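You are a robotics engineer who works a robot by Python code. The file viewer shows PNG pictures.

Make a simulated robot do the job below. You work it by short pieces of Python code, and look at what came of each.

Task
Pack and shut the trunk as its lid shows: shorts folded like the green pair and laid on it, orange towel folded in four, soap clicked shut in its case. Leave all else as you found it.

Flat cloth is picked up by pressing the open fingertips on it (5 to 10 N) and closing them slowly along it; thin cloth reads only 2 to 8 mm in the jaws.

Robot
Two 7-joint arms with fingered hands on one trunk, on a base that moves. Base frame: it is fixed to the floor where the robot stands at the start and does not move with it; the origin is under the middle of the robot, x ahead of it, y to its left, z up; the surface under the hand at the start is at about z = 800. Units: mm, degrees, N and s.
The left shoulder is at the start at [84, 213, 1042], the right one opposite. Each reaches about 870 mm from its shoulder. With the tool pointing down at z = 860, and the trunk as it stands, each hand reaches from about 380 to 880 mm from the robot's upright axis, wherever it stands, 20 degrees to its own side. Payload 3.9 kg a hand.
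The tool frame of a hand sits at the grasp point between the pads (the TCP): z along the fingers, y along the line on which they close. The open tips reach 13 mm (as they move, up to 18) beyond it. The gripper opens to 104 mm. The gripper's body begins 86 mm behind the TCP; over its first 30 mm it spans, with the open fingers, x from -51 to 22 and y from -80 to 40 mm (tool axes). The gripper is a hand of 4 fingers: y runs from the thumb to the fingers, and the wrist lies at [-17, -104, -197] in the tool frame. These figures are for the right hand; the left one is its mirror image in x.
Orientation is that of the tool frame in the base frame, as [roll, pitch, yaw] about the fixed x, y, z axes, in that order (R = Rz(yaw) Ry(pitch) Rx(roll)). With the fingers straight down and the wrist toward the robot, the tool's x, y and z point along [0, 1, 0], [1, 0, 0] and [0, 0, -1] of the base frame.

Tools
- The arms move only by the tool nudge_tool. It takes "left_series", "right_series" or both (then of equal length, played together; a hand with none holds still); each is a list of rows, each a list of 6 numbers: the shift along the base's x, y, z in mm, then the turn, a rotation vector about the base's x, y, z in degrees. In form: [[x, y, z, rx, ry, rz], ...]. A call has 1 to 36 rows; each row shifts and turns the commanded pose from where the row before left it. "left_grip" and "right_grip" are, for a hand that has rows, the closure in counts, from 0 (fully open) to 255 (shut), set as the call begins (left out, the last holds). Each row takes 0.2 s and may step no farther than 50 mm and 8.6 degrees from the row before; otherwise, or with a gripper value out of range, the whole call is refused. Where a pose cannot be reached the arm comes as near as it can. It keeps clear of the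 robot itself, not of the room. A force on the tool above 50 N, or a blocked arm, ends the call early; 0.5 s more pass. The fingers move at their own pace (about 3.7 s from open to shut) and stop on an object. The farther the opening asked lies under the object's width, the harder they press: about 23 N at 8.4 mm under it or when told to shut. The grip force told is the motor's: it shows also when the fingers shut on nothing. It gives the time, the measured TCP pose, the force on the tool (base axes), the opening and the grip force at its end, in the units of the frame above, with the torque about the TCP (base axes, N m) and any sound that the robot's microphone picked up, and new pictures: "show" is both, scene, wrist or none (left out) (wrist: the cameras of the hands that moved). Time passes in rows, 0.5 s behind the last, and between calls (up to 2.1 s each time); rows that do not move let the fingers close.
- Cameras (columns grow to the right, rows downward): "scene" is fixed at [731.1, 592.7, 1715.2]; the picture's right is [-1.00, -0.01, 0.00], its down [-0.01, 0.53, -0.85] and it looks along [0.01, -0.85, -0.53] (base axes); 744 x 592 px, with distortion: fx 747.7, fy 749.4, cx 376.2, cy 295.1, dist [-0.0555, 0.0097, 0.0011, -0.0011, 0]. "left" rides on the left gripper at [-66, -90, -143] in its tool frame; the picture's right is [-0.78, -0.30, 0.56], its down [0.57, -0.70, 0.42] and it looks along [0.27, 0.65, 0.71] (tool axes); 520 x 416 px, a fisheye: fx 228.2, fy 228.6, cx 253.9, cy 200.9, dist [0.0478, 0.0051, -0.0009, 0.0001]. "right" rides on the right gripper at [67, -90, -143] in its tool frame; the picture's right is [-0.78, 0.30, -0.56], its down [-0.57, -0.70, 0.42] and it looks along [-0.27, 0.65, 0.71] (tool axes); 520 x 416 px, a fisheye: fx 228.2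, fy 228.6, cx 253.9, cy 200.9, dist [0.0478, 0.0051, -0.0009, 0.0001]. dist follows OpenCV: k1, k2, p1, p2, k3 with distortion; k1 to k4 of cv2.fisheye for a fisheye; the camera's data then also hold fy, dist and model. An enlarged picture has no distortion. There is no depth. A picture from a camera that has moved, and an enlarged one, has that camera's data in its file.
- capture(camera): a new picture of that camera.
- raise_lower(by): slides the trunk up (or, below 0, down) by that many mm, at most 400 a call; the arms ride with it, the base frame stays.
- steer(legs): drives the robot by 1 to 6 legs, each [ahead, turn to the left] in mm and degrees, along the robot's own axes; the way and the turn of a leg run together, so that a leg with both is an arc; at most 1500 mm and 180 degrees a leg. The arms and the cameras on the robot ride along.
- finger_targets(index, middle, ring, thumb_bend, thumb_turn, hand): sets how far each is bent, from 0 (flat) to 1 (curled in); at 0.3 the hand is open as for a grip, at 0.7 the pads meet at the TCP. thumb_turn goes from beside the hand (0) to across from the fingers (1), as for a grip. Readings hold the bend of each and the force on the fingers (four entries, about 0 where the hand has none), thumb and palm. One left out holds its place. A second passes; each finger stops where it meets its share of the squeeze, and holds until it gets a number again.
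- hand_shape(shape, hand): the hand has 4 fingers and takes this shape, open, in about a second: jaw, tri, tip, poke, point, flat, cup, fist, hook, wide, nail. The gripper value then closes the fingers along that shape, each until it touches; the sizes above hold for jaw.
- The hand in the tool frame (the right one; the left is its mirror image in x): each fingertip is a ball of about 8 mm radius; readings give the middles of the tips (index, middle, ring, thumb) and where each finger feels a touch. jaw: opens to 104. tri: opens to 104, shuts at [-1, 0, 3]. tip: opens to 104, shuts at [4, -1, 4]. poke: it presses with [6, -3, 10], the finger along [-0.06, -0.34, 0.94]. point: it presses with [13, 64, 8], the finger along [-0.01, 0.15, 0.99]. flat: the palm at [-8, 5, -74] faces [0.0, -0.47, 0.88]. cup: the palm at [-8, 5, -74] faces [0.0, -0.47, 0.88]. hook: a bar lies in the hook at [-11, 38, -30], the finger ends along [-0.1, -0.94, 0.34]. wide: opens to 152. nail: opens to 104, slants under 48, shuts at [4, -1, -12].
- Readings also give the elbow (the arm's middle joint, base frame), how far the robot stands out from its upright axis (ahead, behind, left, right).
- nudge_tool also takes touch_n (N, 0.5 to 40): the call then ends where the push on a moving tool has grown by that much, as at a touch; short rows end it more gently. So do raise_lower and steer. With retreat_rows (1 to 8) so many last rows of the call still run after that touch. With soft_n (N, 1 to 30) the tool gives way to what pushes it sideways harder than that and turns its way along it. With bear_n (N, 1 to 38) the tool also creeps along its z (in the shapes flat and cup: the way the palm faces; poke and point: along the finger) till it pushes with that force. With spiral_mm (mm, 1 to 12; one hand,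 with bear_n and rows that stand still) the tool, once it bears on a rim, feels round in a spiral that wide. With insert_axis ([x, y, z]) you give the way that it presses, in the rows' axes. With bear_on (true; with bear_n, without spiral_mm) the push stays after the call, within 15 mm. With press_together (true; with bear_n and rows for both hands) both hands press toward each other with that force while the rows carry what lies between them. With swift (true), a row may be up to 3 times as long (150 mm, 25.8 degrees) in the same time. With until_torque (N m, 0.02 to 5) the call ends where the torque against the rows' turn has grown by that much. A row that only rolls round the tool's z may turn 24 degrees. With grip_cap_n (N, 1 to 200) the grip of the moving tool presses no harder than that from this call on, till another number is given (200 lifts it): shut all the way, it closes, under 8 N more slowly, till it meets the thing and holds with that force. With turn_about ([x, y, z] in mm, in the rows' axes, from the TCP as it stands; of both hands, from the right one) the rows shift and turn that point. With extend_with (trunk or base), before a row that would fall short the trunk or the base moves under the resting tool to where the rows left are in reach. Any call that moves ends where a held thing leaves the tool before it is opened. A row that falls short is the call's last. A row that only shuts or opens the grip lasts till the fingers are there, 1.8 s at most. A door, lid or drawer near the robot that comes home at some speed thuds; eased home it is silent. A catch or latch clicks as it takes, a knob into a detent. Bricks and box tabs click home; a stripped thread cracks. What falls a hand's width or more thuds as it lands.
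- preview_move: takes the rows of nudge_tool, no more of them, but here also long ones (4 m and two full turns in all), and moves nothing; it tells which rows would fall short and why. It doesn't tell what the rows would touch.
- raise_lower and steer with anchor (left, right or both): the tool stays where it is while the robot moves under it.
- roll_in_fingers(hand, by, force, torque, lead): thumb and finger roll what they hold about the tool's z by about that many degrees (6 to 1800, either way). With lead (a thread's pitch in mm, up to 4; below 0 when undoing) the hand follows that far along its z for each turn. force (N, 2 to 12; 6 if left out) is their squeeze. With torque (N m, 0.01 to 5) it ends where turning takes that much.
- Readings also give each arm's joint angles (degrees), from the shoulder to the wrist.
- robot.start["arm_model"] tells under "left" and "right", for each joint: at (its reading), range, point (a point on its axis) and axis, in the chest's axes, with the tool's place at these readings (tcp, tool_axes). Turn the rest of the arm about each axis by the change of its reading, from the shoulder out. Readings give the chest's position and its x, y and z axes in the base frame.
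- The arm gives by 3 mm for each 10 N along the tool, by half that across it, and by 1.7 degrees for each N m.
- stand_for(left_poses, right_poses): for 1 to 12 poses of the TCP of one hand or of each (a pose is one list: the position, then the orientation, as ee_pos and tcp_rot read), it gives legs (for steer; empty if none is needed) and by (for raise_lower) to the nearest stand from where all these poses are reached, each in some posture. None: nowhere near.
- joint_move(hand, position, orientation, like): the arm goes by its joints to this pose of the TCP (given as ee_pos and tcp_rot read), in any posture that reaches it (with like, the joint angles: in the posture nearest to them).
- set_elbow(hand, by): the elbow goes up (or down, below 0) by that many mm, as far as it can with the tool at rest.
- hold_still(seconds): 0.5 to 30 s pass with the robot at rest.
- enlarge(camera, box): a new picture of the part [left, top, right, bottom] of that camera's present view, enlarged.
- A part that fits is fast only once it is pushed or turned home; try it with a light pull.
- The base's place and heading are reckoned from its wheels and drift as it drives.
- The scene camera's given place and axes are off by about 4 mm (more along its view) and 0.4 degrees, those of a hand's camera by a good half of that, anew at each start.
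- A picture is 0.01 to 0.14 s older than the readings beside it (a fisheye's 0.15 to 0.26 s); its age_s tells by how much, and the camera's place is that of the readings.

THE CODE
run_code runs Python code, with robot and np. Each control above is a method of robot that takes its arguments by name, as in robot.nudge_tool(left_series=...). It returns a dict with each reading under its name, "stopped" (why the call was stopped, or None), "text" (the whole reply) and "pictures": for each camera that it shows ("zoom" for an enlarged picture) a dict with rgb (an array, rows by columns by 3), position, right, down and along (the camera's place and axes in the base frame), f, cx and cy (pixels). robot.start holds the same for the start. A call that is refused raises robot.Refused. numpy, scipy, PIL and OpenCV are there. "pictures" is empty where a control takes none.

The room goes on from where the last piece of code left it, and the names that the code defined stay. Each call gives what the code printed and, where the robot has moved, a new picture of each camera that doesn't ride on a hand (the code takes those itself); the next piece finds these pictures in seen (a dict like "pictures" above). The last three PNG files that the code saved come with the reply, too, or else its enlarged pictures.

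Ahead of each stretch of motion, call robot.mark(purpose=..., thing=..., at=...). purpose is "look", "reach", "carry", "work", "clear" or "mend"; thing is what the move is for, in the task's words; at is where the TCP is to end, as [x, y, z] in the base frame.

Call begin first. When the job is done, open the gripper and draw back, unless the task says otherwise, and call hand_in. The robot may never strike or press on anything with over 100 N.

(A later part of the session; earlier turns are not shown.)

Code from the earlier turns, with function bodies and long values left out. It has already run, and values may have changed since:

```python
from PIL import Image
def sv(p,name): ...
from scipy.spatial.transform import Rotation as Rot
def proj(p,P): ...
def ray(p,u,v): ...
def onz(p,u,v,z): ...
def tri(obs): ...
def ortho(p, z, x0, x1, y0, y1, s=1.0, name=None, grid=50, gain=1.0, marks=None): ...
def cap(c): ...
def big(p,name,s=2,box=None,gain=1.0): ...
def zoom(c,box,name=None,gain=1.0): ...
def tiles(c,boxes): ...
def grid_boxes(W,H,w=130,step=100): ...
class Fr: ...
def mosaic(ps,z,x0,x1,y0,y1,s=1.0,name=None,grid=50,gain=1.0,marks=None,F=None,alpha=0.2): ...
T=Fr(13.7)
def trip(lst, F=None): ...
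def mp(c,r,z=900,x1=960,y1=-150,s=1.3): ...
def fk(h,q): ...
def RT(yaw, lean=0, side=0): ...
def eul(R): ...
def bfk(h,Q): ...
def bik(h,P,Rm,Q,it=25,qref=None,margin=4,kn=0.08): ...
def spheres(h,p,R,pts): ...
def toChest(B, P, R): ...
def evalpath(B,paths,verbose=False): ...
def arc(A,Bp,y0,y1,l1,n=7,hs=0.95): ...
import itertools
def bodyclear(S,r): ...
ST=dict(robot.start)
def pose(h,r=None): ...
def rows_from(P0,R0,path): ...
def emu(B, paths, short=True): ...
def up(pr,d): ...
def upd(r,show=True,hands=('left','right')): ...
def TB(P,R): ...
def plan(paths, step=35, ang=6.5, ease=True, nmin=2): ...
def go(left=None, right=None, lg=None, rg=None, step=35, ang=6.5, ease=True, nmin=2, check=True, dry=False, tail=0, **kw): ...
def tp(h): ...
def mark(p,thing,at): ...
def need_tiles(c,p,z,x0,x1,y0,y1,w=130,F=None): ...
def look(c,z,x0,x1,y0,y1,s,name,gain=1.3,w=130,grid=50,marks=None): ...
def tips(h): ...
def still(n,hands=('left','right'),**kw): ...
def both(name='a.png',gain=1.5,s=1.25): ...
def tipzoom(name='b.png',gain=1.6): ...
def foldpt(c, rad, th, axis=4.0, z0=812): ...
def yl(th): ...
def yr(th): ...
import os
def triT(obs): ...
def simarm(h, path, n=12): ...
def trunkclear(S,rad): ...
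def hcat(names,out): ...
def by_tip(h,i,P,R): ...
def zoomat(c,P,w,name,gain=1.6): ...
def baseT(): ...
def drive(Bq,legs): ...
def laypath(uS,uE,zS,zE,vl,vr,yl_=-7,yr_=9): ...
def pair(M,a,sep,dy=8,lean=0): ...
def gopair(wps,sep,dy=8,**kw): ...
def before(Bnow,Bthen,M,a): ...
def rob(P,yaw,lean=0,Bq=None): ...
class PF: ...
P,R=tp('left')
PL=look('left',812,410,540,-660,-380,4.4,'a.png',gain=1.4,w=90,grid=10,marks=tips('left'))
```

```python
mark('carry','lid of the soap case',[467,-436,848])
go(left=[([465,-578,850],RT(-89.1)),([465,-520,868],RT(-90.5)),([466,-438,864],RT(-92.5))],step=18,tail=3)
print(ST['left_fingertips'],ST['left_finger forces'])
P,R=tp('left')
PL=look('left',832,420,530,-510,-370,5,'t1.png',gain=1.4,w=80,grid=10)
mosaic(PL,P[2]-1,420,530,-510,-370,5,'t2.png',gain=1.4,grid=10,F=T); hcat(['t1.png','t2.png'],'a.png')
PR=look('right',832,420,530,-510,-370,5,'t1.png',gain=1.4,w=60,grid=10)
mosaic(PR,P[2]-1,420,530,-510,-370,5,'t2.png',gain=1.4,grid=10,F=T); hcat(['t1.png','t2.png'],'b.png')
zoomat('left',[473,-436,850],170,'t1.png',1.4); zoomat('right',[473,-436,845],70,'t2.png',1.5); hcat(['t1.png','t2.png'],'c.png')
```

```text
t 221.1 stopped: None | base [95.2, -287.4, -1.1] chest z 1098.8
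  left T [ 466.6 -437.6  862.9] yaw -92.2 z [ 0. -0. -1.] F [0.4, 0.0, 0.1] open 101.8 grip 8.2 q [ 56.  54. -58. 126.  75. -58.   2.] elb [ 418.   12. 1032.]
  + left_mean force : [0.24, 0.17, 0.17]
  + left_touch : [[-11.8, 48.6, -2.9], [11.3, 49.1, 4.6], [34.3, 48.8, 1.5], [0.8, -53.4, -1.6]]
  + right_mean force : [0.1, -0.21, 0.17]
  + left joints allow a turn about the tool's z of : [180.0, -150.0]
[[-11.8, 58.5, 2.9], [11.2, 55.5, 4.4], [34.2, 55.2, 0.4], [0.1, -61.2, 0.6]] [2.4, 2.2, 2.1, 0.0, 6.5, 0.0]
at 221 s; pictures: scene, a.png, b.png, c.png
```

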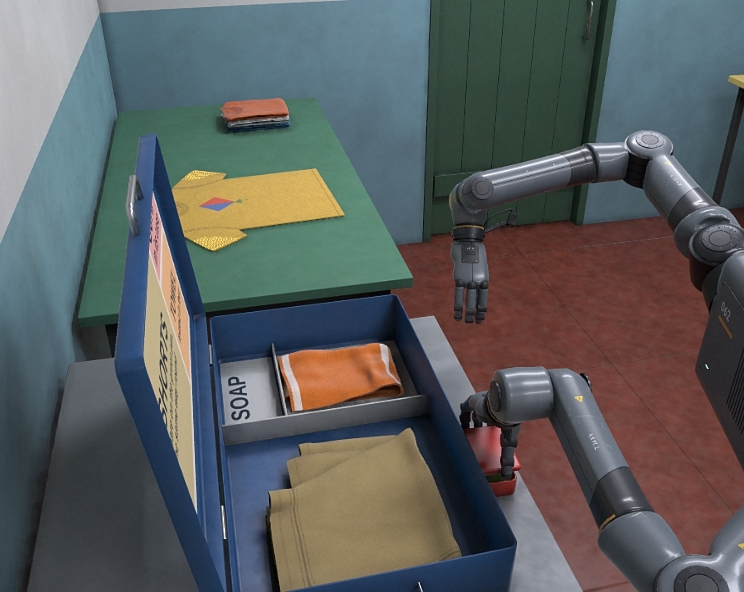

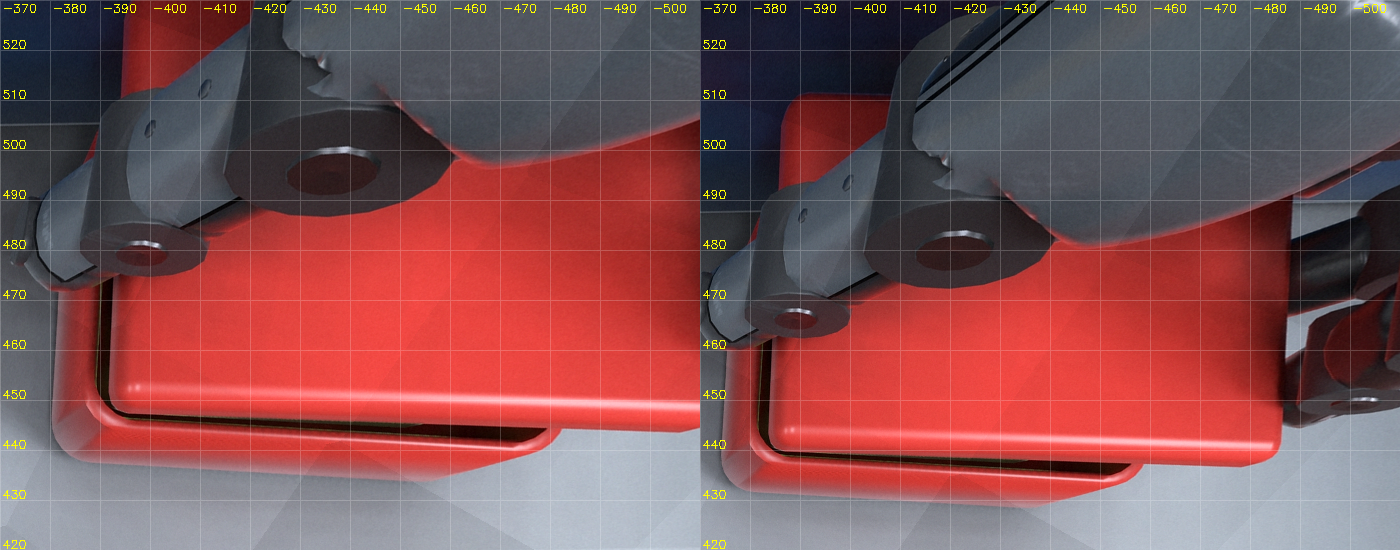

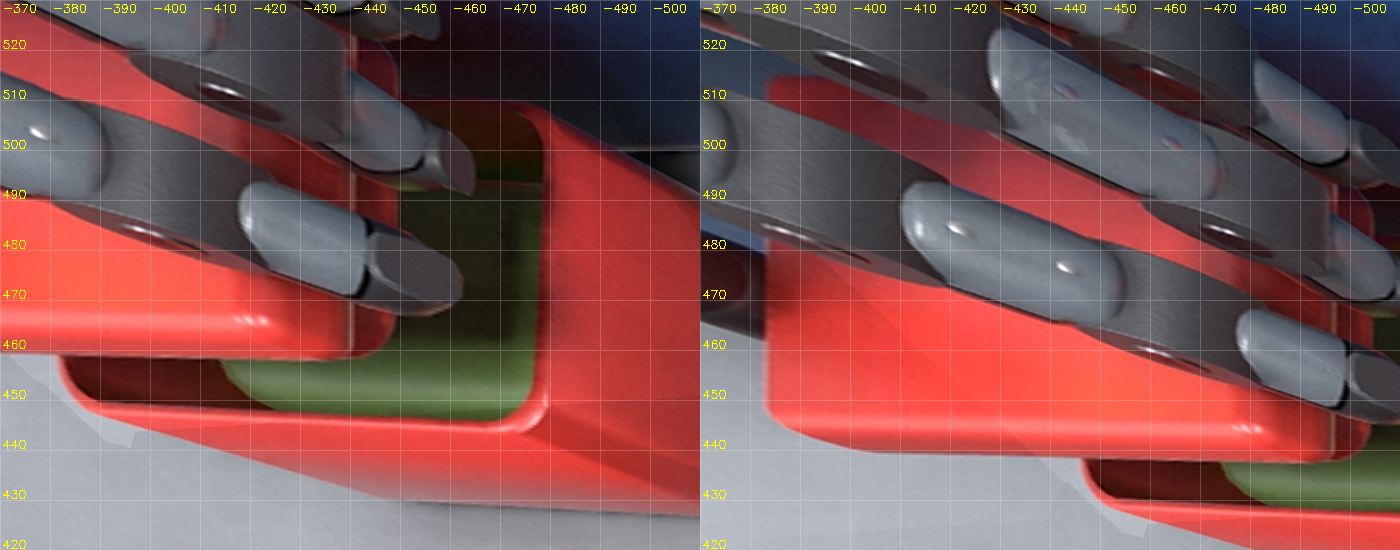

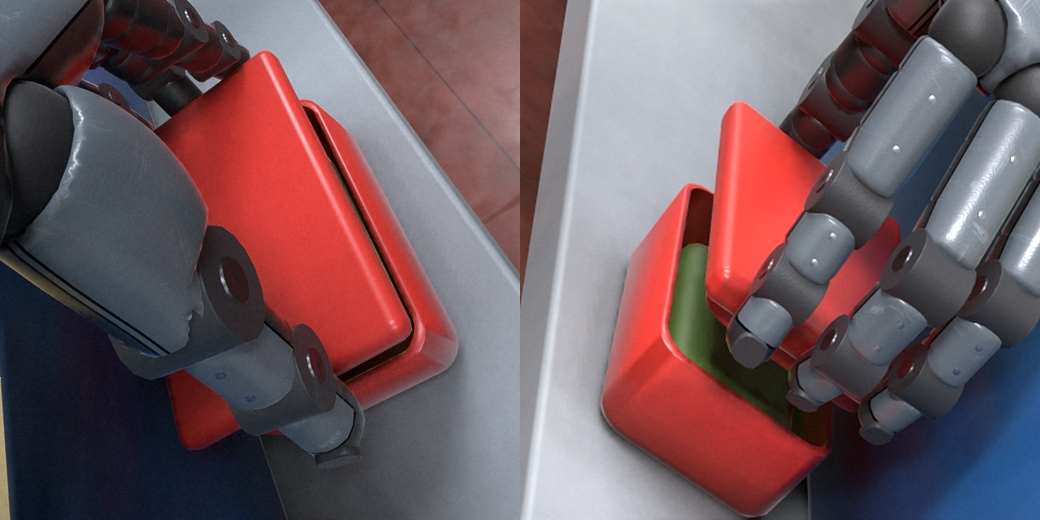

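```python
P,R=tp('left')
mark('carry','lid of the soap case',[466.6,-436.8,840])
Rn=Rot.from_euler('z',-1.0,degrees=True).as_matrix()@R
go(left=(P+[0.1,0.7,-11],Rn),step=5,nmin=3,ease=False)
P,R=tp('left')
go(left=(P+[0,0,-14],R),step=2,ease=False,touch_n=3.5)
upd(robot.hold_still(seconds=0.5),hands=('left',))
zoomat('left',[473,-436,835],170,'t1.png',1.4); zoomat('right',[473,-436,835],60,'t2.png',1.5); hcat(['t1.png','t2.png'],'c.png')
zs=zoom('scene',[455,415,545,510],'b.png',1.4)
```

```text
t 222.0 stopped: None | base [95.2, -287.4, -1.1] chest z 1098.8
  left T [ 467.1 -437.   851.5] yaw -93.2 z [ 0. -0. -1.] F [0.3, -0.1, 0.1] open 94.8 grip 7.9 q [ 55.  54. -59. 125.  75. -58.  -0.] elb [ 417.   12. 1027.]
  + left_touch : [[-12.7, 49.2, -3.3], [11.0, 49.0, 4.3], [34.6, 50.0, 1.5], [-0.2, -52.6, -2.4]]
  + left joints allow a turn about the tool's z of : [180.0, -150.0]
t 224.1 stopped: stopped in row 8 (left hand): the force on the tool changed by as much as was asked; the commanded pose now lies on the row's line, as far along as the tool got | base [95.2, -287.4, -1.1] chest z 1098.8
  left T [ 466.7 -437.4  843.4] yaw -93.2 z [ 0. -0. -1.] F [0.3, -0.1, 1.9] open 92.3 grip 7.8 q [ 54.  53. -60. 124.  73. -57.  -0.] elb [ 415.   11. 1023.]
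  + left_touch : [[-12.1, 49.4, -2.9], [10.7, 48.6, 3.5], [34.0, 49.2, 0.6], [-0.9, -53.2, -3.0]]
  + left joints allow a turn about the tool's z of : [180.0, -150.0]
  + stopped in row 8 (left hand) : the force on the tool changed by as much as was asked; the commanded pose now lies on the row's line, as far along as the tool got
t 224.6 stopped: None | base [95.2, -287.4, -1.1] chest z 1098.9
  left T [ 466.4 -437.5  843.9] yaw -93.2 z [ 0. -0. -1.] F [0.3, -1.0, 2.7] open 96.3 grip 7.9 q [ 54.  53. -60. 124.  73. -57.  -0.] elb [ 416.   11. 1024.]
  + left_mean force : [-0.13, -0.77, 2.72]
  + left_touch : [[-11.7, 48.6, -3.6], [10.8, 48.4, 3.8], [34.7, 48.7, 1.0], [1.5, -54.2, -2.8]]
  + right_mean force : [-0.02, -0.13, 0.17]
at 225 s; pictures: scene, c.png, b.png
```

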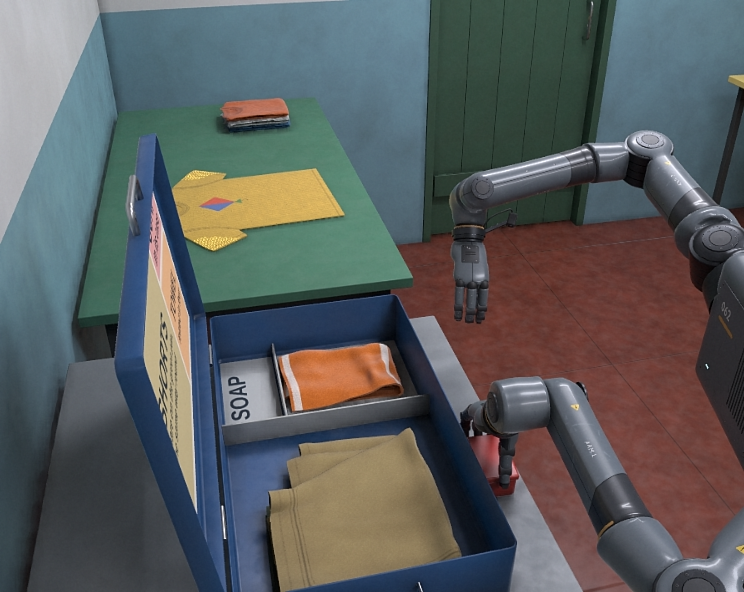

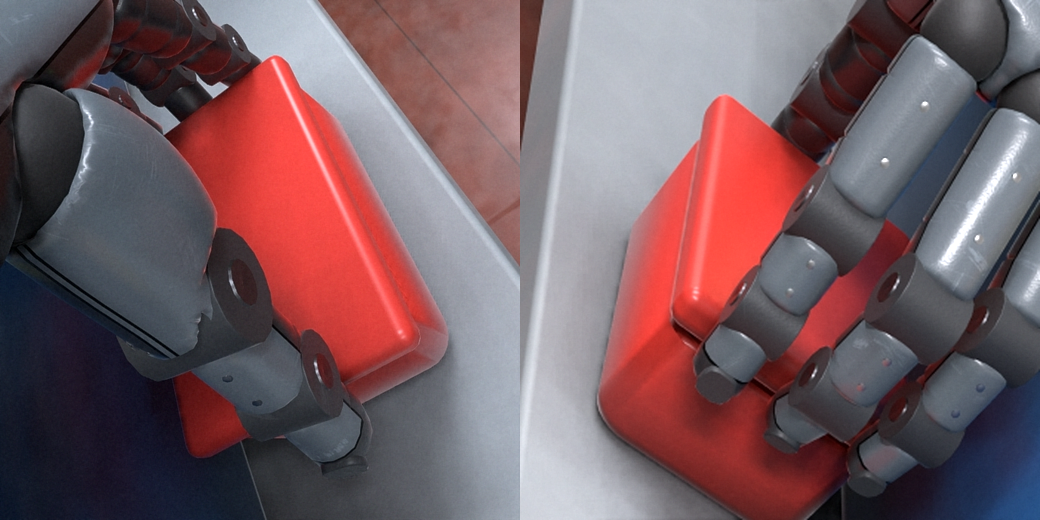

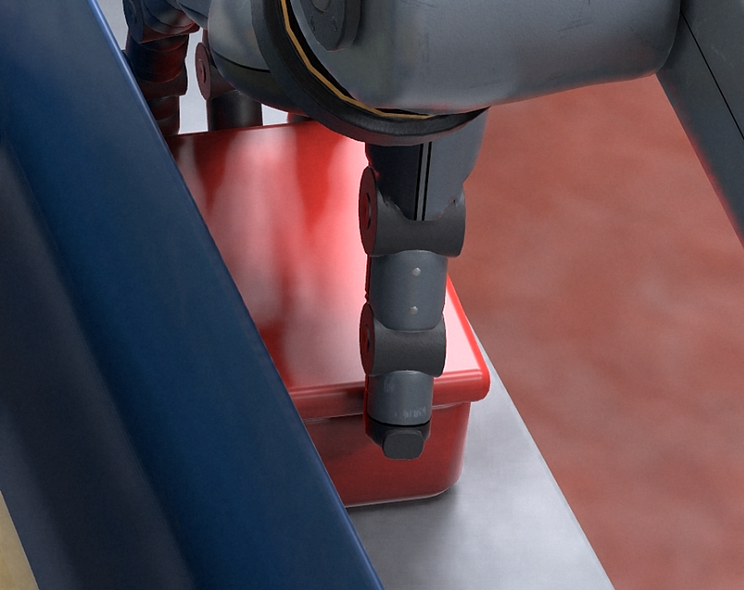

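```python
P,R=tp('left')
mark('work','lid of the soap case',[472,-436.5,852])
go(left=(P+[0,0,0.8],R),lg=58,nmin=3,ease=False)
go(left=([468,-437,866],R),step=12)
go(left=([472,-436.5,862],R),lg=205,nmin=10,ease=False,grip_cap_n=200)
print(tips('left').round(1))
r=still(12,hands=('left',),bear_n=25)
print(r['text'][:300]); print(ST['left_fingertips'],ST['left_finger forces'])
zoomat('left',[473,-436,835],170,'t1.png',1.4); zoomat('right',[473,-436,835],60,'t2.png',1.5); hcat(['t1.png','t2.png'],'c.png')
zs=zoom('scene',[455,415,545,510],'b.png',1.4)
```

```text
t 226.6 stopped: None | base [95.2, -287.4, -1.1] chest z 1098.9
  left T [ 466.8 -436.9  843.7] yaw -93.2 z [ 0. -0. -1.] F [0.1, 0.1, 0.4] open 118.2 grip 0.0 q [ 54.  53. -60. 124.  74. -57.  -0.] elb [ 416.   11. 1024.]
  + left joints allow a turn about the tool's z of : [180.0, -150.0]
t 227.6 stopped: None | base [95.2, -287.4, -1.1] chest z 1098.8
  left T [ 468.  -437.4  866.3] yaw -93.2 z [ 0. -0. -1.] F [0.5, 0.2, 0.2] open 118.2 grip 0.0 q [ 56.  54. -58. 125.  76. -59.   0.] elb [ 419.   11. 1033.]
  + left joints allow a turn about the tool's z of : [180.0, -150.0]
t 231.5 stopped: None | base [95.2, -287.4, -1.1] chest z 1098.8
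  left T [ 472.2 -435.7  862.1] yaw -93.2 z [ 0. -0. -1.] F [0.6, -0.2, 0.4] open 29.4 grip 0.1 q [ 56.  54. -58. 124.  76. -59.  -1.] elb [ 417.   11. 1032.]
  + left joints allow a turn about the tool's z of : [180.0, -150.0]
[[ 461.5 -457.4  857.8]
 [ 481.8 -459.4  858.9]
 [ 501.5 -460.8  862.5]
 [ 473.2 -411.7  858.6]]
t 234.1 stopped: None | base [95.2, -287.4, -1.1] chest z 1098.7
  left T [ 471.8 -436.6  858.5] yaw -93.1 z [ 0.01 -0.   -1.  ] F [-0.4, 3.5, 25.4] open 29.3 grip 0.0 q [ 55.  53. -58. 124.  76. -58.  -1.] elb [ 417.   10. 1029.]
  + left_mean force : [-0.26, 2.07, 20.99]
  + left_touch : [[-13.3, 23.3, 12.6], None, None, [-3.3, -28.2, 13.0]]
  + right_mean force : [0.06, -0.17, 0.16]
  + left joints allow a turn about the tool's z of : [180.0, -150.0]
  + heard : snap
time: 234.1
left_ee_pos: [561.8, -312.4, 858.5]
left_tcp_rot: [179.8, -0.5, 10.6]
left_contact_force: [-0.4, 3.5, 25.4]
left_mean force: [-0.26, 2.07, 20.99]
left_moment: [0.25, 0.28, 0.01]
left_opening: 29.3
left_gripper_force: 0.0
left_shape: wide
left_bend: [0.59, 0.59, 0.59, 0.59, 1.0]
left_fing
[[-9.5, 22.2, 4.3], [10.9, 23.1, 3.3], [30.6, 23.4, -0.3], [-0.4, -24.1, 3.5]] [8.7, 0.0, 0.0, 0.1, 16.3, 0.1]
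at 234 s; pictures: scene, c.png, b.png
```

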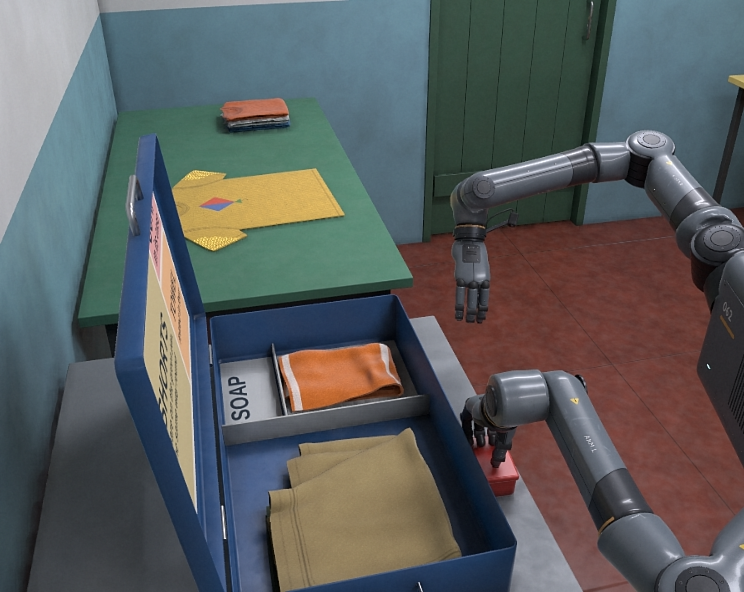

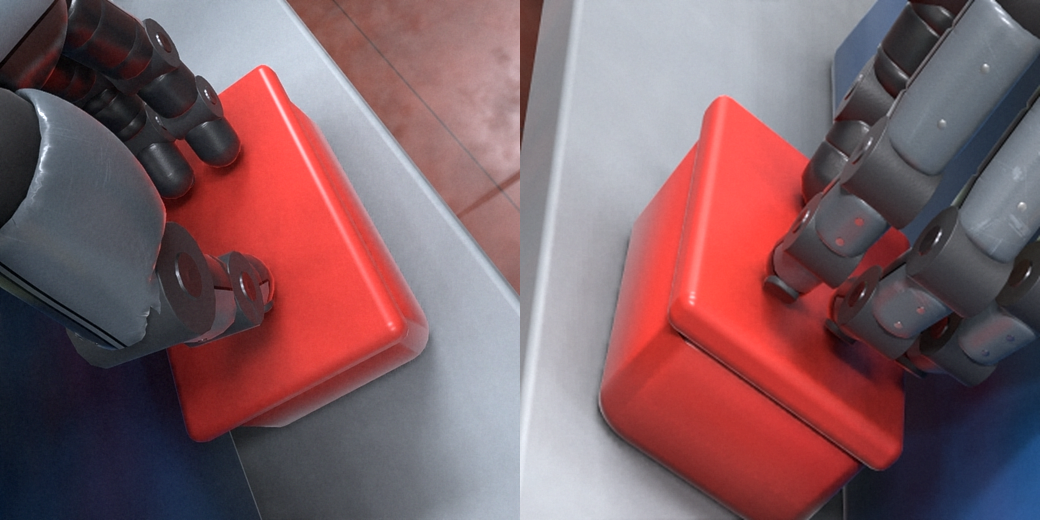

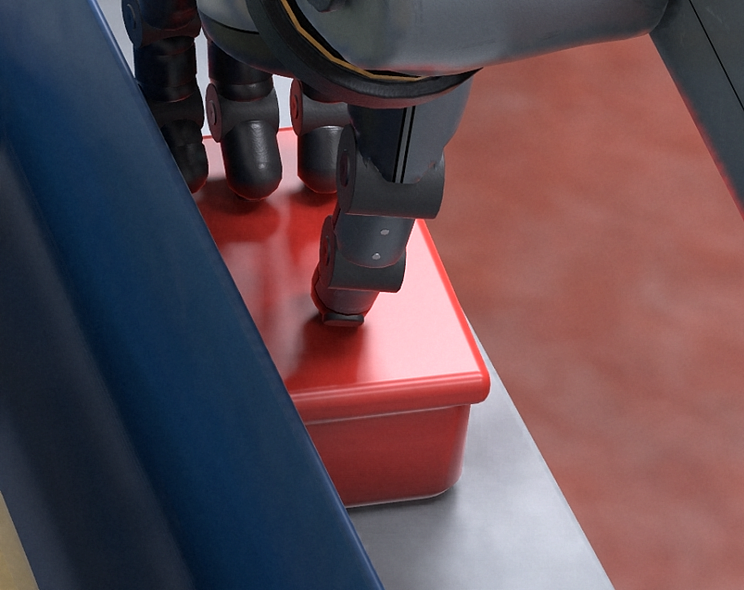

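```python
zr=zoomat('right',[462,-484,832],28,'a.png',1.9)
zs=zoom('scene',[485,462,525,502],'b.png',1.5)
# side views on the plane of the case's near face and right face
c0=T.b([474.8,-436,800]); Rc=Rot.from_euler('z',13.7-2.9,degrees=True).as_matrix()
pr_=zoomat('right',[470,-440,825],60,'t1.png'); pl_=zoomat('left',[445,-436,830],130,'t2.png'); os.remove('t1.png'); os.remove('t2.png')
Fn=PF(c0+Rc@[-35.2,0,0],[0,0,1],Rc@[0,1,0],Rc@[1,0,0]); Fr_=PF(c0+Rc@[0,-50.5,0],[0,0,1],Rc@[-1,0,0],Rc@[0,1,0])
a=mosaic([pr_],0,-10,60,-60,60,6,grid=10,F=Fn,gain=1.6); b=mosaic([pl_],0,-10,60,-60,60,6,grid=10,F=Fn,gain=1.6); c=mosaic([zr,pr_],0,-10,60,-60,60,6,grid=10,F=Fr_,gain=1.9)
Image.fromarray(np.vstack([a,b,c])).save('c.png')
```

```text
at 234 s; pictures: a.png, b.png, c.png
```

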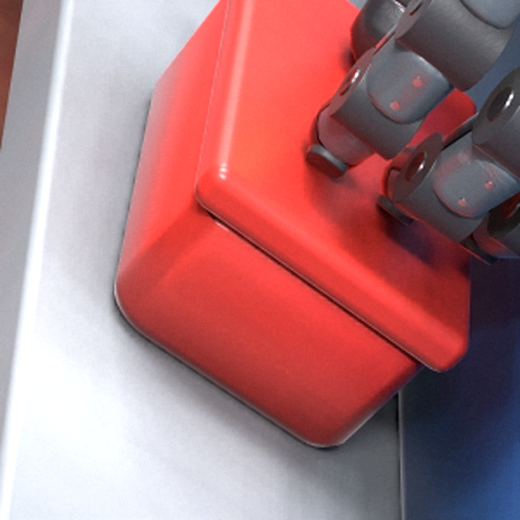

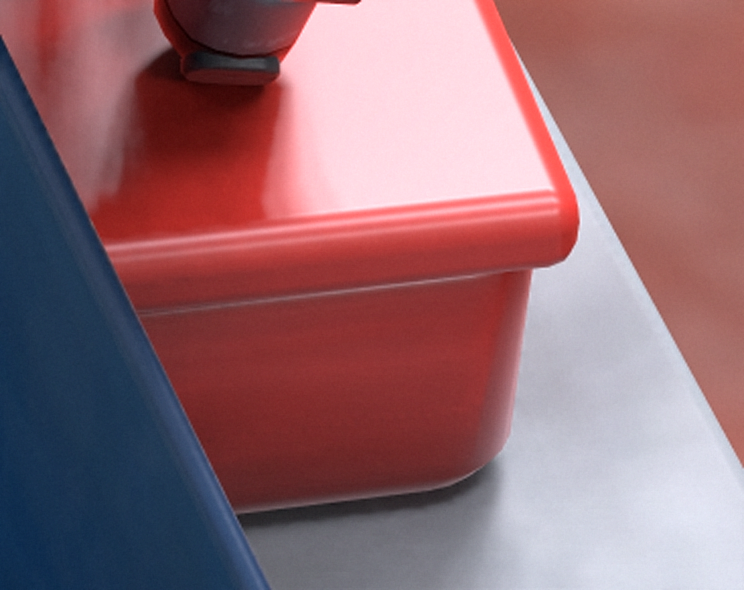

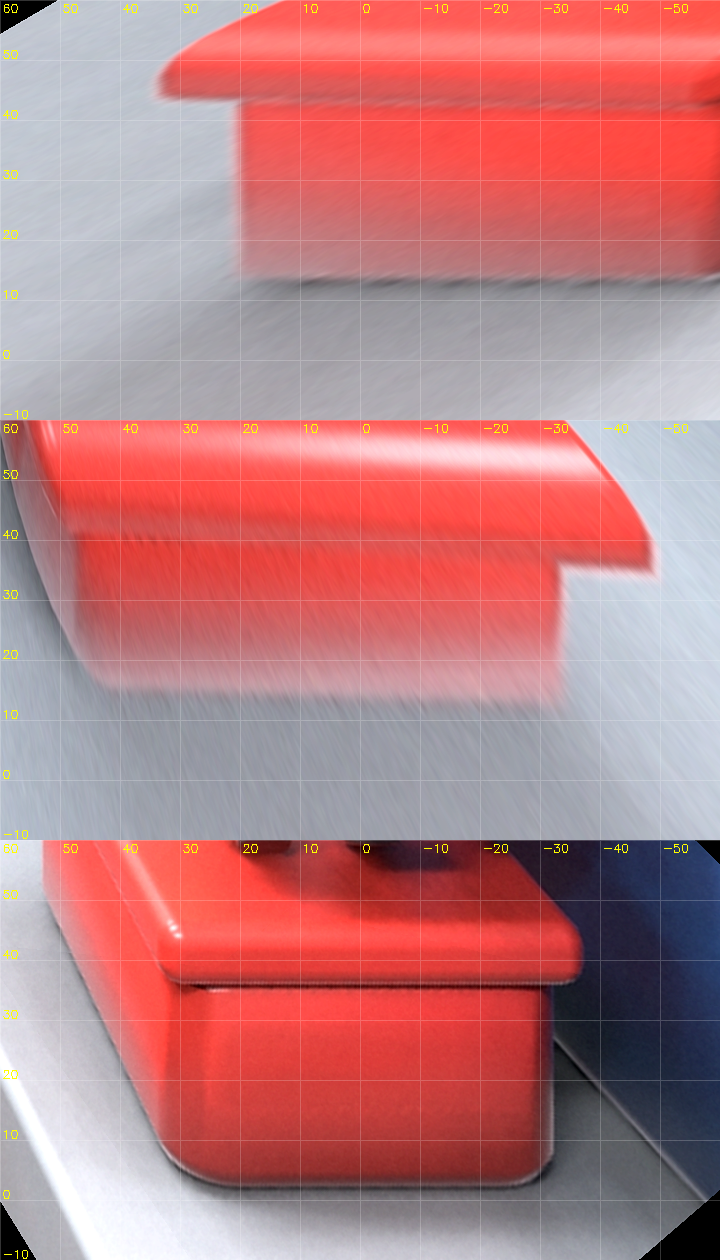

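```python
P,R=tp('left')
mark('reach','soap case',[466.7,-436.8,843])
go(left=([470,-436.8,876],R),step=12,nmin=2,ease=False)
go(left=([466.7,-436.8,866],R),lg=56,nmin=9,ease=False)
P,R=tp('left'); print(P)
go(left=([466.7,-436.8,843.5],RT(-93.2)),step=9)
r=still(7,hands=('left',),left_grip=255,grip_cap_n=16)
print(ST['left_fingertips'],ST['left_finger forces'],tips('left').round(1))
mark('carry','soap case',[835,-733,850])
P,R=tp('left')
go(left=(P+[-2,0,24],R),step=7,tail=3)
zoomat('left',[473,-436,855],170,'t1.png',1.4); zoomat('right',[473,-436,845],70,'t2.png',1.5); hcat(['t1.png','t2.png'],'c.png')
```

```text
t 235.0 stopped: None | base [95.2, -287.4, -1.1] chest z 1098.6
  left T [ 470.8 -436.   863.3] yaw -93.2 z [ 0. -0. -1.] F [0.2, -0.1, 0.2] open 29.6 grip 0.1 q [ 56.  54. -58. 125.  76. -59.  -1.] elb [ 418.   11. 1031.]
  + left joints allow a turn about the tool's z of : [180.0, -150.0]
t 236.9 stopped: None | base [95.2, -287.4, -1.1] chest z 1098.7
  left T [ 467.  -436.7  865.8] yaw -93.2 z [ 0.01 -0.   -1.  ] F [0.5, 0.4, 0.1] open 118.8 grip 0.0 q [ 56.  54. -58. 126.  75. -59.   0.] elb [ 418.   11. 1032.]
  + left joints allow a turn about the tool's z of : [180.0, -150.0]
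[ 466.95388833 -436.71749012  865.8       ]
t 238.2 stopped: None | base [95.2, -287.4, -1.1] chest z 1098.8
  left T [ 466.4 -437.1  843.8] yaw -93.2 z [ 0. -0. -1.] F [0.4, 0.3, 0.4] open 118.8 grip 0.0 q [ 54.  53. -59. 124.  73. -58.  -1.] elb [ 414.   11. 1022.]
  + left joints allow a turn about the tool's z of : [180.0, -150.0]
t 240.9 stopped: None | base [95.2, -287.4, -1.1] chest z 1098.8
  left T [ 466.4 -437.   845. ] yaw -93.2 z [ 0.    0.01 -1.  ] F [0.2, 0.6, 3.7] open 90.2 grip 16.3 q [ 54.  53. -60. 124.  73. -58.  -0.] elb [ 416.   10. 1023.]
  + left_mean force : [0.45, 0.22, 1.84]
  + left_touch : [[-11.8, 46.0, -1.6], [10.9, 47.9, 3.8], [34.4, 46.8, -0.1], [-0.5, -55.2, 0.5]]
  + right_mean force : [0.04, -0.17, 0.18]
  + left joints allow a turn about the tool's z of : [180.0, -150.0]
[[-12.1, 53.1, 5.2], [10.6, 52.5, 4.2], [33.7, 53.3, -0.2], [0.2, -60.9, 1.3]] [8.2, 6.2, 3.2, 0.0, 19.1, 0.0] [[ 451.3 -489.3  839.4]
 [ 474.  -490.   840.5]
 [ 497.  -492.1  844.9]
 [ 470.  -376.2  844.1]]
t 242.8 stopped: None | base [95.2, -287.4, -1.1] chest z 1098.7
  left T [ 464.6 -436.6  867.1] yaw -93.2 z [ 0. -0. -1.] F [0.3, 0.3, -1.1] open 91.0 grip 16.2 q [ 56.  54. -57. 126.  76. -60.   0.] elb [ 418.   11. 1031.]
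  + left_mean force : [0.39, 0.05, -1.07]
  + left_touch : [[-11.9, 45.4, -0.7], [10.8, 46.8, 3.5], [33.7, 47.2, 0.1], [0.0, -56.2, 1.4]]
  + right_mean force : [0.03, -0.16, 0.14]
  + left joints allow a turn about the tool's z of : [180.0, -150.0]
at 243 s; pictures: scene, c.png
```

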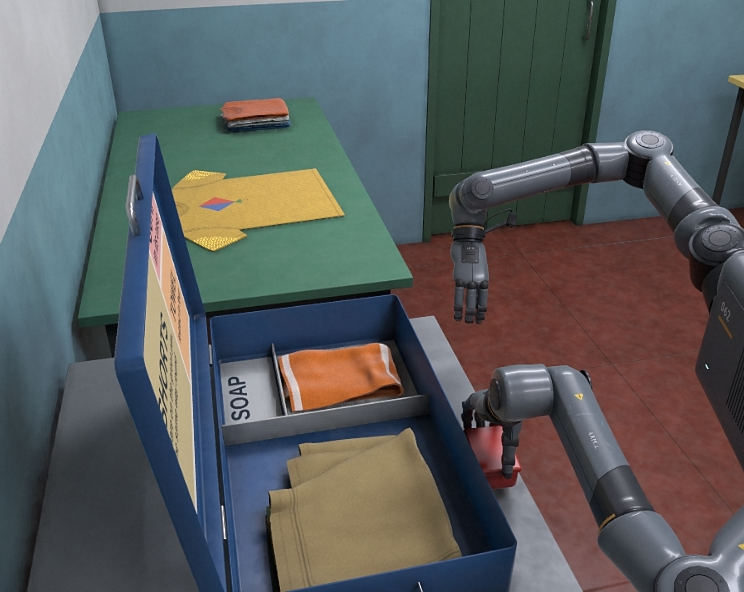

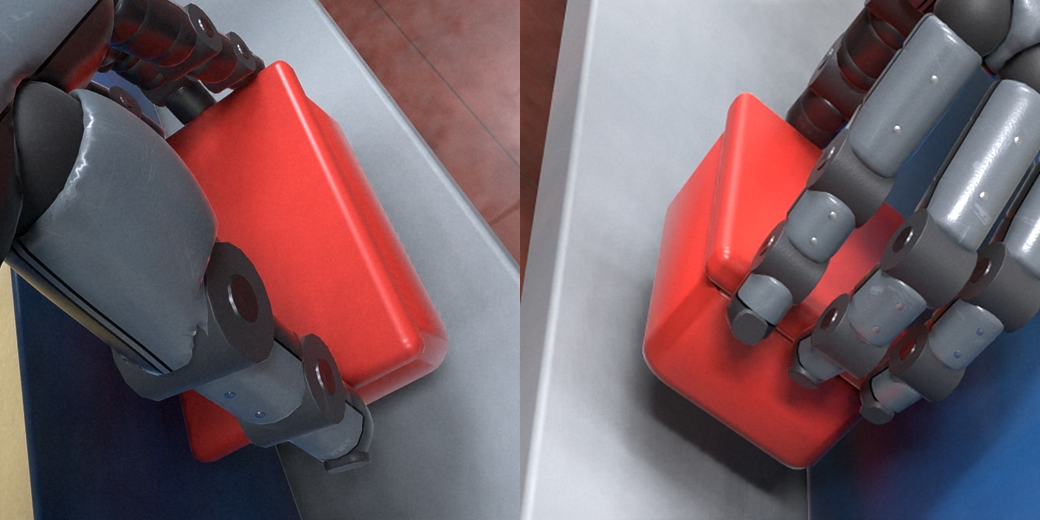

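```python
HG=np.array([908,905.]); HR=419.
def hpos(deg,v=-533): # deg: handle angle from the vertical toward the front
    return np.array([HG[0]-HR*np.sin(np.radians(deg)),v,HG[1]+HR*np.cos(np.radians(deg))])
def lidpath(l0,l1,degs,v):
    out=[]
    for d in degs:
        R=RT(0,l0+(l1-l0)*(d+8)/96); out.append((hpos(d,v)+R[:,2]*11,R))
    return out
degs=[-8,15,40,65,88]
B=np.array(list(itertools.product(range(60,281,40),range(-500,-49,50),range(-60,31,15),[1100,1200,1280])),float)
for h,v in (('left',-544),('right',-522)):
    E,C,CB=evalpath(B,{h:lidpath(-12,-18,degs,v)})
    ok=(E<1)&(CB>25); print(h,ok.sum()); 
    for b,cb in list(zip(B[ok],CB[ok]))[:40]: print('  ',b,cb.round())
comp=[([700,-680,985],RT(-91)),([835,-733,960],RT(-89)),([835,-733,850],RT(-89))]
B=np.array(list(itertools.product(range(160,281,30),range(-480,-299,30),range(-60,-19,10),[1100,1200])),float)
E,C,CB=evalpath(B,{'left':comp[1:]}); ok=(E<1)&(CB>25); print([b.tolist() for b in B[ok] if b[3]==1100][:60])
```

```text
left 0
right 6
   [  60. -200.   30. 1280.] 115.0
   [ 140. -150.   15. 1200.] 124.0
   [ 140. -150.   30. 1200.] 218.0
   [ 140. -100.   15. 1280.] 208.0
   [ 180. -100.    0. 1280.] 81.0
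   [ 220. -100.  -15. 1280.] 111.0
[[160.0, -480.0, -60.0, 1100.0], [160.0, -480.0, -50.0, 1100.0], [160.0, -480.0, -40.0, 1100.0], [160.0, -480.0, -30.0, 1100.0], [160.0, -480.0, -20.0, 1100.0], [160.0, -450.0, -60.0, 1100.0], [160.0, -450.0, -50.0, 1100.0], [160.0, -450.0, -40.0, 1100.0], [160.0, -450.0, -30.0, 1100.0], [160.0, -450.0, -20.0, 1100.0], [160.0, -420.0, -60.0, 1100.0], [160.0, -420.0, -50.0, 1100.0], [160.0, -420.0, -40.0, 1100.0], [160.0, -420.0, -30.0, 1100.0], [160.0, -390.0, -60.0, 1100.0], [160.0, -390.0, -50.0, 1100.0], [160.0, -390.0, -40.0, 1100.0], [160.0, -390.0, -30.0, 1100.0], [160.0, -360.0, -60.0, 1100.0], [160.0, -360.0, -50.0, 1100.0], [160.0, -360.0, -40.0, 1100.0], [160.0, -330.0, -60.0, 1100.0], [160.0, -330.0, -50.0, 1100.0], [160.0, -330.0, -40.0, 1100.0], [160.0, -300.0, -60.0, 1100.0], [160.0, -300.0, -50.0, 1100.0], [190.0, -480.0, -60.0, 1100.0], [190.0, -480.0, -50.0, 1100.0], [190.0, -480.0, -40.0, 1100.0], [190.0, -480.0, -30.0, 1100.0], [190.0, -480.0, -20.0, 1100.0], [190.0, -450.0, -60.0, 1100.0], [190.0, -450.0, -50.0, 1100.0], [190.0, -450.0, -40.0, 1100.0], [190.0, -450.0, -30.0, 1100.0], [190.0, -450.0, -20.0, 1100.0], [190.0, -420.0, -60.0, 1100.0], [190.0, -420.0, -50.0, 1100.0], [190.0, -420.0, -40.0, 1100.0], [190.0, -420.0, -30.0, 1100.0], [190.0, -420.0, -20.0, 1100.0], [190.0, -390.0, -60.0, 1100.0], [190.0, -390.0, -50.0, 1100.0], [190.0, -390.0, -40.0, 1100.0], [190.0, -390.0, -30.0, 1100.0], [190.0, -360.0, -60.0, 1100.0], [190.0, -360.0, -50.0, 1100.0], [190.0, -360.0, -40.0, 1100.0], [190.0, -360.0, -30.0, 1100.0], [190.0, -330.0, -60.0, 1100.0], [190.0, -330.0, -50.0, 1100.0], [190.0, -330.0, -40.0, 1100.0], [190.0, -300.0, -60.0, 1100.0], [190.0, -300.0, -50.0, 1100.0], [190.0, -300.0, -40.0, 1100.0], [220.0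, -480.0, -60.0, 1100.0], [220.0, -480.0, -50.0, 1100.0], [220.0, -480.0, -40.0, 1100.0], [220.0, -480.0, -30.0, 1100.0], [220.0, -480.0, -20.0, 1100.0]]
at 243 s; pictures: none, as the robot has not moved
```

```python
for legs in ([[205,-20]],[[200,-28]],[[220,-24]]):
  B1=drive(baseT(),legs); print(legs,B1.round())
  rr=rob([430,-400,1020],35,Bq=B1)
  print(' place',emu(B1,{'left':comp,'right':[rr]*3})[:200])
  for z in (1098,1180):
    for back in ([-170,0],[-200,15],[-230,25]):
        B1z=B1.copy(); B1z[3]=z; B2=drive(B1z,[back])
        p=[(*w,B1) for w in comp]+[([780,-640,1100],RT(-60),B1z),([800,-560,1340],RT(-15,-12),B1z),(*up(lidpath(-12,-18,[-8],-544)[0],45),B1z)]+[(*w,B1z) for w in lidpath(-12,-18,[-8,10,25,40],-544)]+[(*w,B2) for w in lidpath(-12,-18,[40,60,75,88],-544)]
        print('  ',z,back,B2.round(),emu(B1,{'left':p,'right':[(*rob([430,-400,1020],35,Bq=B1),B1)]*len(p)})[:220])
```

```text
[[205, -20]] [ 210. -387.  -35. 1099.]
 place every row is in reach
   1098 [-170, 0] [  70. -290.  -35. 1098.] every row is in reach
   1098 [-200, 15] [  32. -296.  -20. 1098.] every row is in reach
   1098 [-230, 25] [  -2. -301.  -10. 1098.] every row is in reach
   1180 [-170, 0] [  70. -290.  -35. 1180.] every row is in reach
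   1180 [-200, 15] [  32. -296.  -20. 1180.] every row is in reach
   1180 [-230, 25] [  -2. -301.  -10. 1180.] every row is in reach
[[200, -28]] [ 198. -397.  -43. 1099.]
 place every row is in reach
   1098 [-170, 0] [  73. -282.  -43. 1098.] every row is in reach
   1098 [-200, 15] [  35. -282.  -28. 1098.] every row is in reach
   1098 [-230, 25] [ 1.000e+00 -2.820e+02 -1.800e+01  1.098e+03] every row is in reach
   1180 [-170, 0] [  73. -282.  -43. 1180.] left hand would fall short: row 10 (row 10: joint 4, 6 at its end (1 is at the shoulder); short by 26.0 mm and 1.0 degrees; another posture of the arm reaches the last pose; with extend_with the robot looks for a place f
   1180 [-200, 15] [  35. -282.  -28. 1180.] left hand would fall short: row 10 (row 10: joint 4, 6 at its end (1 is at the shoulder); short by 26.0 mm and 1.0 degrees; another posture of the arm reaches the last pose; with extend_with the robot looks for a place f
   1180 [-230, 25] [ 1.00e+00 -2.82e+02 -1.80e+01  1.18e+03] left hand would fall short: row 10 (row 10: joint 4, 6 at its end (1 is at the shoulder); short by 26.0 mm and 1.0 degrees; another posture of the arm reaches the last pose; with extend_with the robot looks for a place f
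[[220, -24]] [ 219. -400.  -39. 1099.]
 place every row is in reach
   1098 [-170, 0] [  87. -294.  -39. 1098.] every row is in reach
   1098 [-200, 15] [  49. -297.  -24. 1098.] every row is in reach
   1098 [-230, 25] [  15. -299.  -14. 1098.] every row is in reach
   1180 [-170, 0] [  87. -294.  -39. 1180.] left hand would fall short: row 10 (row 10: joint 4, 6 at its end (1 is at the shoulder); short by 19.0 mm and 0.0 degrees; another posture of the arm reaches the last pose; with extend_with the robot looks for a place f
   1180 [-200, 15] [  49. -297.  -24. 1180.] left hand would fall short: row 10 (row 10: joint 4, 6 at its end (1 is at the shoulder); short by 19.0 mm and 0.0 degrees; another posture of the arm reaches the last pose; with extend_with the robot looks for a place f
   1180 [-230, 25] [  15. -299.  -14. 1180.] left hand would fall short: row 10 (row 10: joint 4, 6 at its end (1 is at the shoulder); short by 19.0 mm and 0.0 degrees; another posture of the arm reaches the last pose; with extend_with the robot looks for a place f
at 243 s; pictures: scene
```

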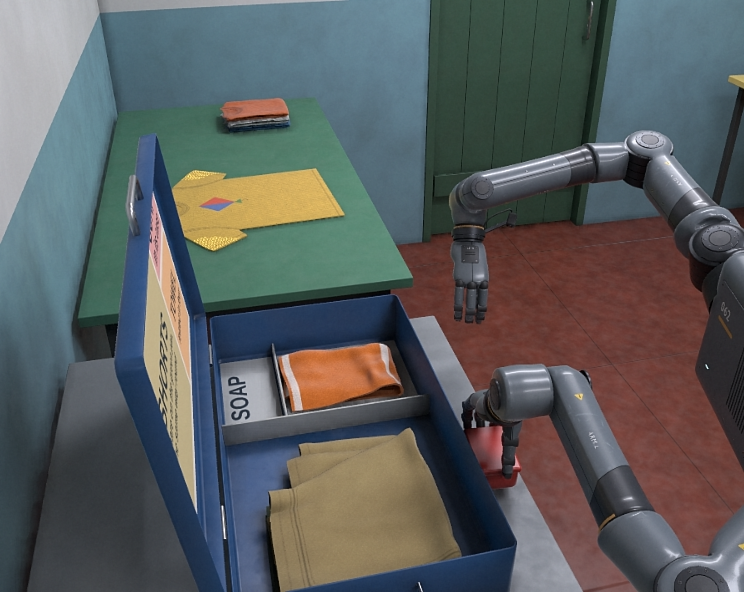

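```python
mark('carry','soap case',[835,-733,850])
go(left=[([460,-434,930],RT(-90)),([490,-432,990],RT(-78))],right=[([398,-770,950],RT(66)),([385,-760,1010],RT(52))],step=25)
upd(robot.steer(legs=[[205,-20]]))
go(left=[([730,-715,985],RT(-92)),([822,-733,945],RT(-89))],step=28,tail=3)
print(ST['left_finger forces'])
PL=look('left',805,740,940,-890,-570,3,'t1.png',gain=1.5,w=100,grid=20)
P,R=tp('left'); mosaic(PL,P[2]-2,740,940,-890,-570,3,'t2.png',gain=1.5,grid=20,F=T)
ims=[np.array(Image.open(n)) for n in ('t1.png','t2.png')]; os.remove('t1.png'); os.remove('t2.png'); Image.fromarray(np.vstack(ims)).save('a.png')
PR=look('right',805,740,940,-890,-570,3,'b.png',gain=1.5,w=80,grid=20); both('c.png');
```

```text
t 244.8 stopped: None | base [95.2, -287.4, -1.1] chest z 1098.7
  left T [ 489.6 -432.4  990.3] yaw -78.0 z [-0.  0. -1.] F [0.1, 0.0, -1.3] open 91.2 grip 15.8 q [ 66.  57. -47. 126.  82. -70.  19.] elb [ 431.    6. 1085.]
  right T [ 385.1 -759.9 1010.9] yaw 51.7 z [ 0. -0. -1.] F [0.1, -0.2, 0.1] open 28.9 grip 0.1 q [ 77. 113. -67. 114. 139. -68. -52.] elb [ -14. -801. 1211.]
  + left_touch : [[-11.8, 45.5, 0.3], [10.8, 45.6, 3.9], [33.8, 47.1, 1.2], [0.1, -56.6, 0.7]]
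  + left joints allow a turn about the tool's z of : [190.0, -170.0]
  + right joints allow a turn about the tool's z of : [190.0, -140.0]
t 247.0 stopped: None | base [294.9, -327.0, -21.4] chest z 1098.9
  left T [ 600.1 -668.   990.8] yaw -98.2 z [ 0.  0. -1.] F [0.1, 0.2, -1.3] open 90.6 grip 15.5 q [ 67.  57. -48. 126.  82. -69.  19.] elb [ 695. -234. 1089.]
  right T [ 389.2 -939.3 1010.8] yaw 31.8 z [-0. -0. -1.] F [0.0, 0.0, 0.1] open 28.9 grip 0.1 q [ 77. 113. -67. 114. 139. -68. -52.] elb [ 1.000e+00 -8.410e+02  1.211e+03]
  + left_touch : [[-10.4, 45.0, -0.2], [11.0, 45.3, 4.8], [33.8, 45.8, 1.0], [-0.3, -57.5, 1.0]]
t 250.3 stopped: None | base [294.9, -327.0, -21.4] chest z 1099.4
  left T [ 821.5 -734.   945.1] yaw -89.1 z [ 0. -0. -1.] F [0.1, -0.2, -1.0] open 90.8 grip 15.9 q [ 72.  42. -52.  77.  84. -66. -10.] elb [ 690. -313. 1080.]
  + left_mean force : [0.13, -0.09, -1.01]
  + left_touch : [[-11.6, 44.2, 0.1], [10.7, 45.4, 4.6], [33.7, 45.6, 1.2], [0.4, -56.6, 1.5]]
  + right_mean force : [0.1, -0.13, 0.12]
  + left joints allow a turn about the tool's z of : [40.0, -140.0]
[13.1, 5.5, 1.8, 0.1, 19.9, 0.1]
at 250 s; pictures: scene, a.png, b.png, c.png
```

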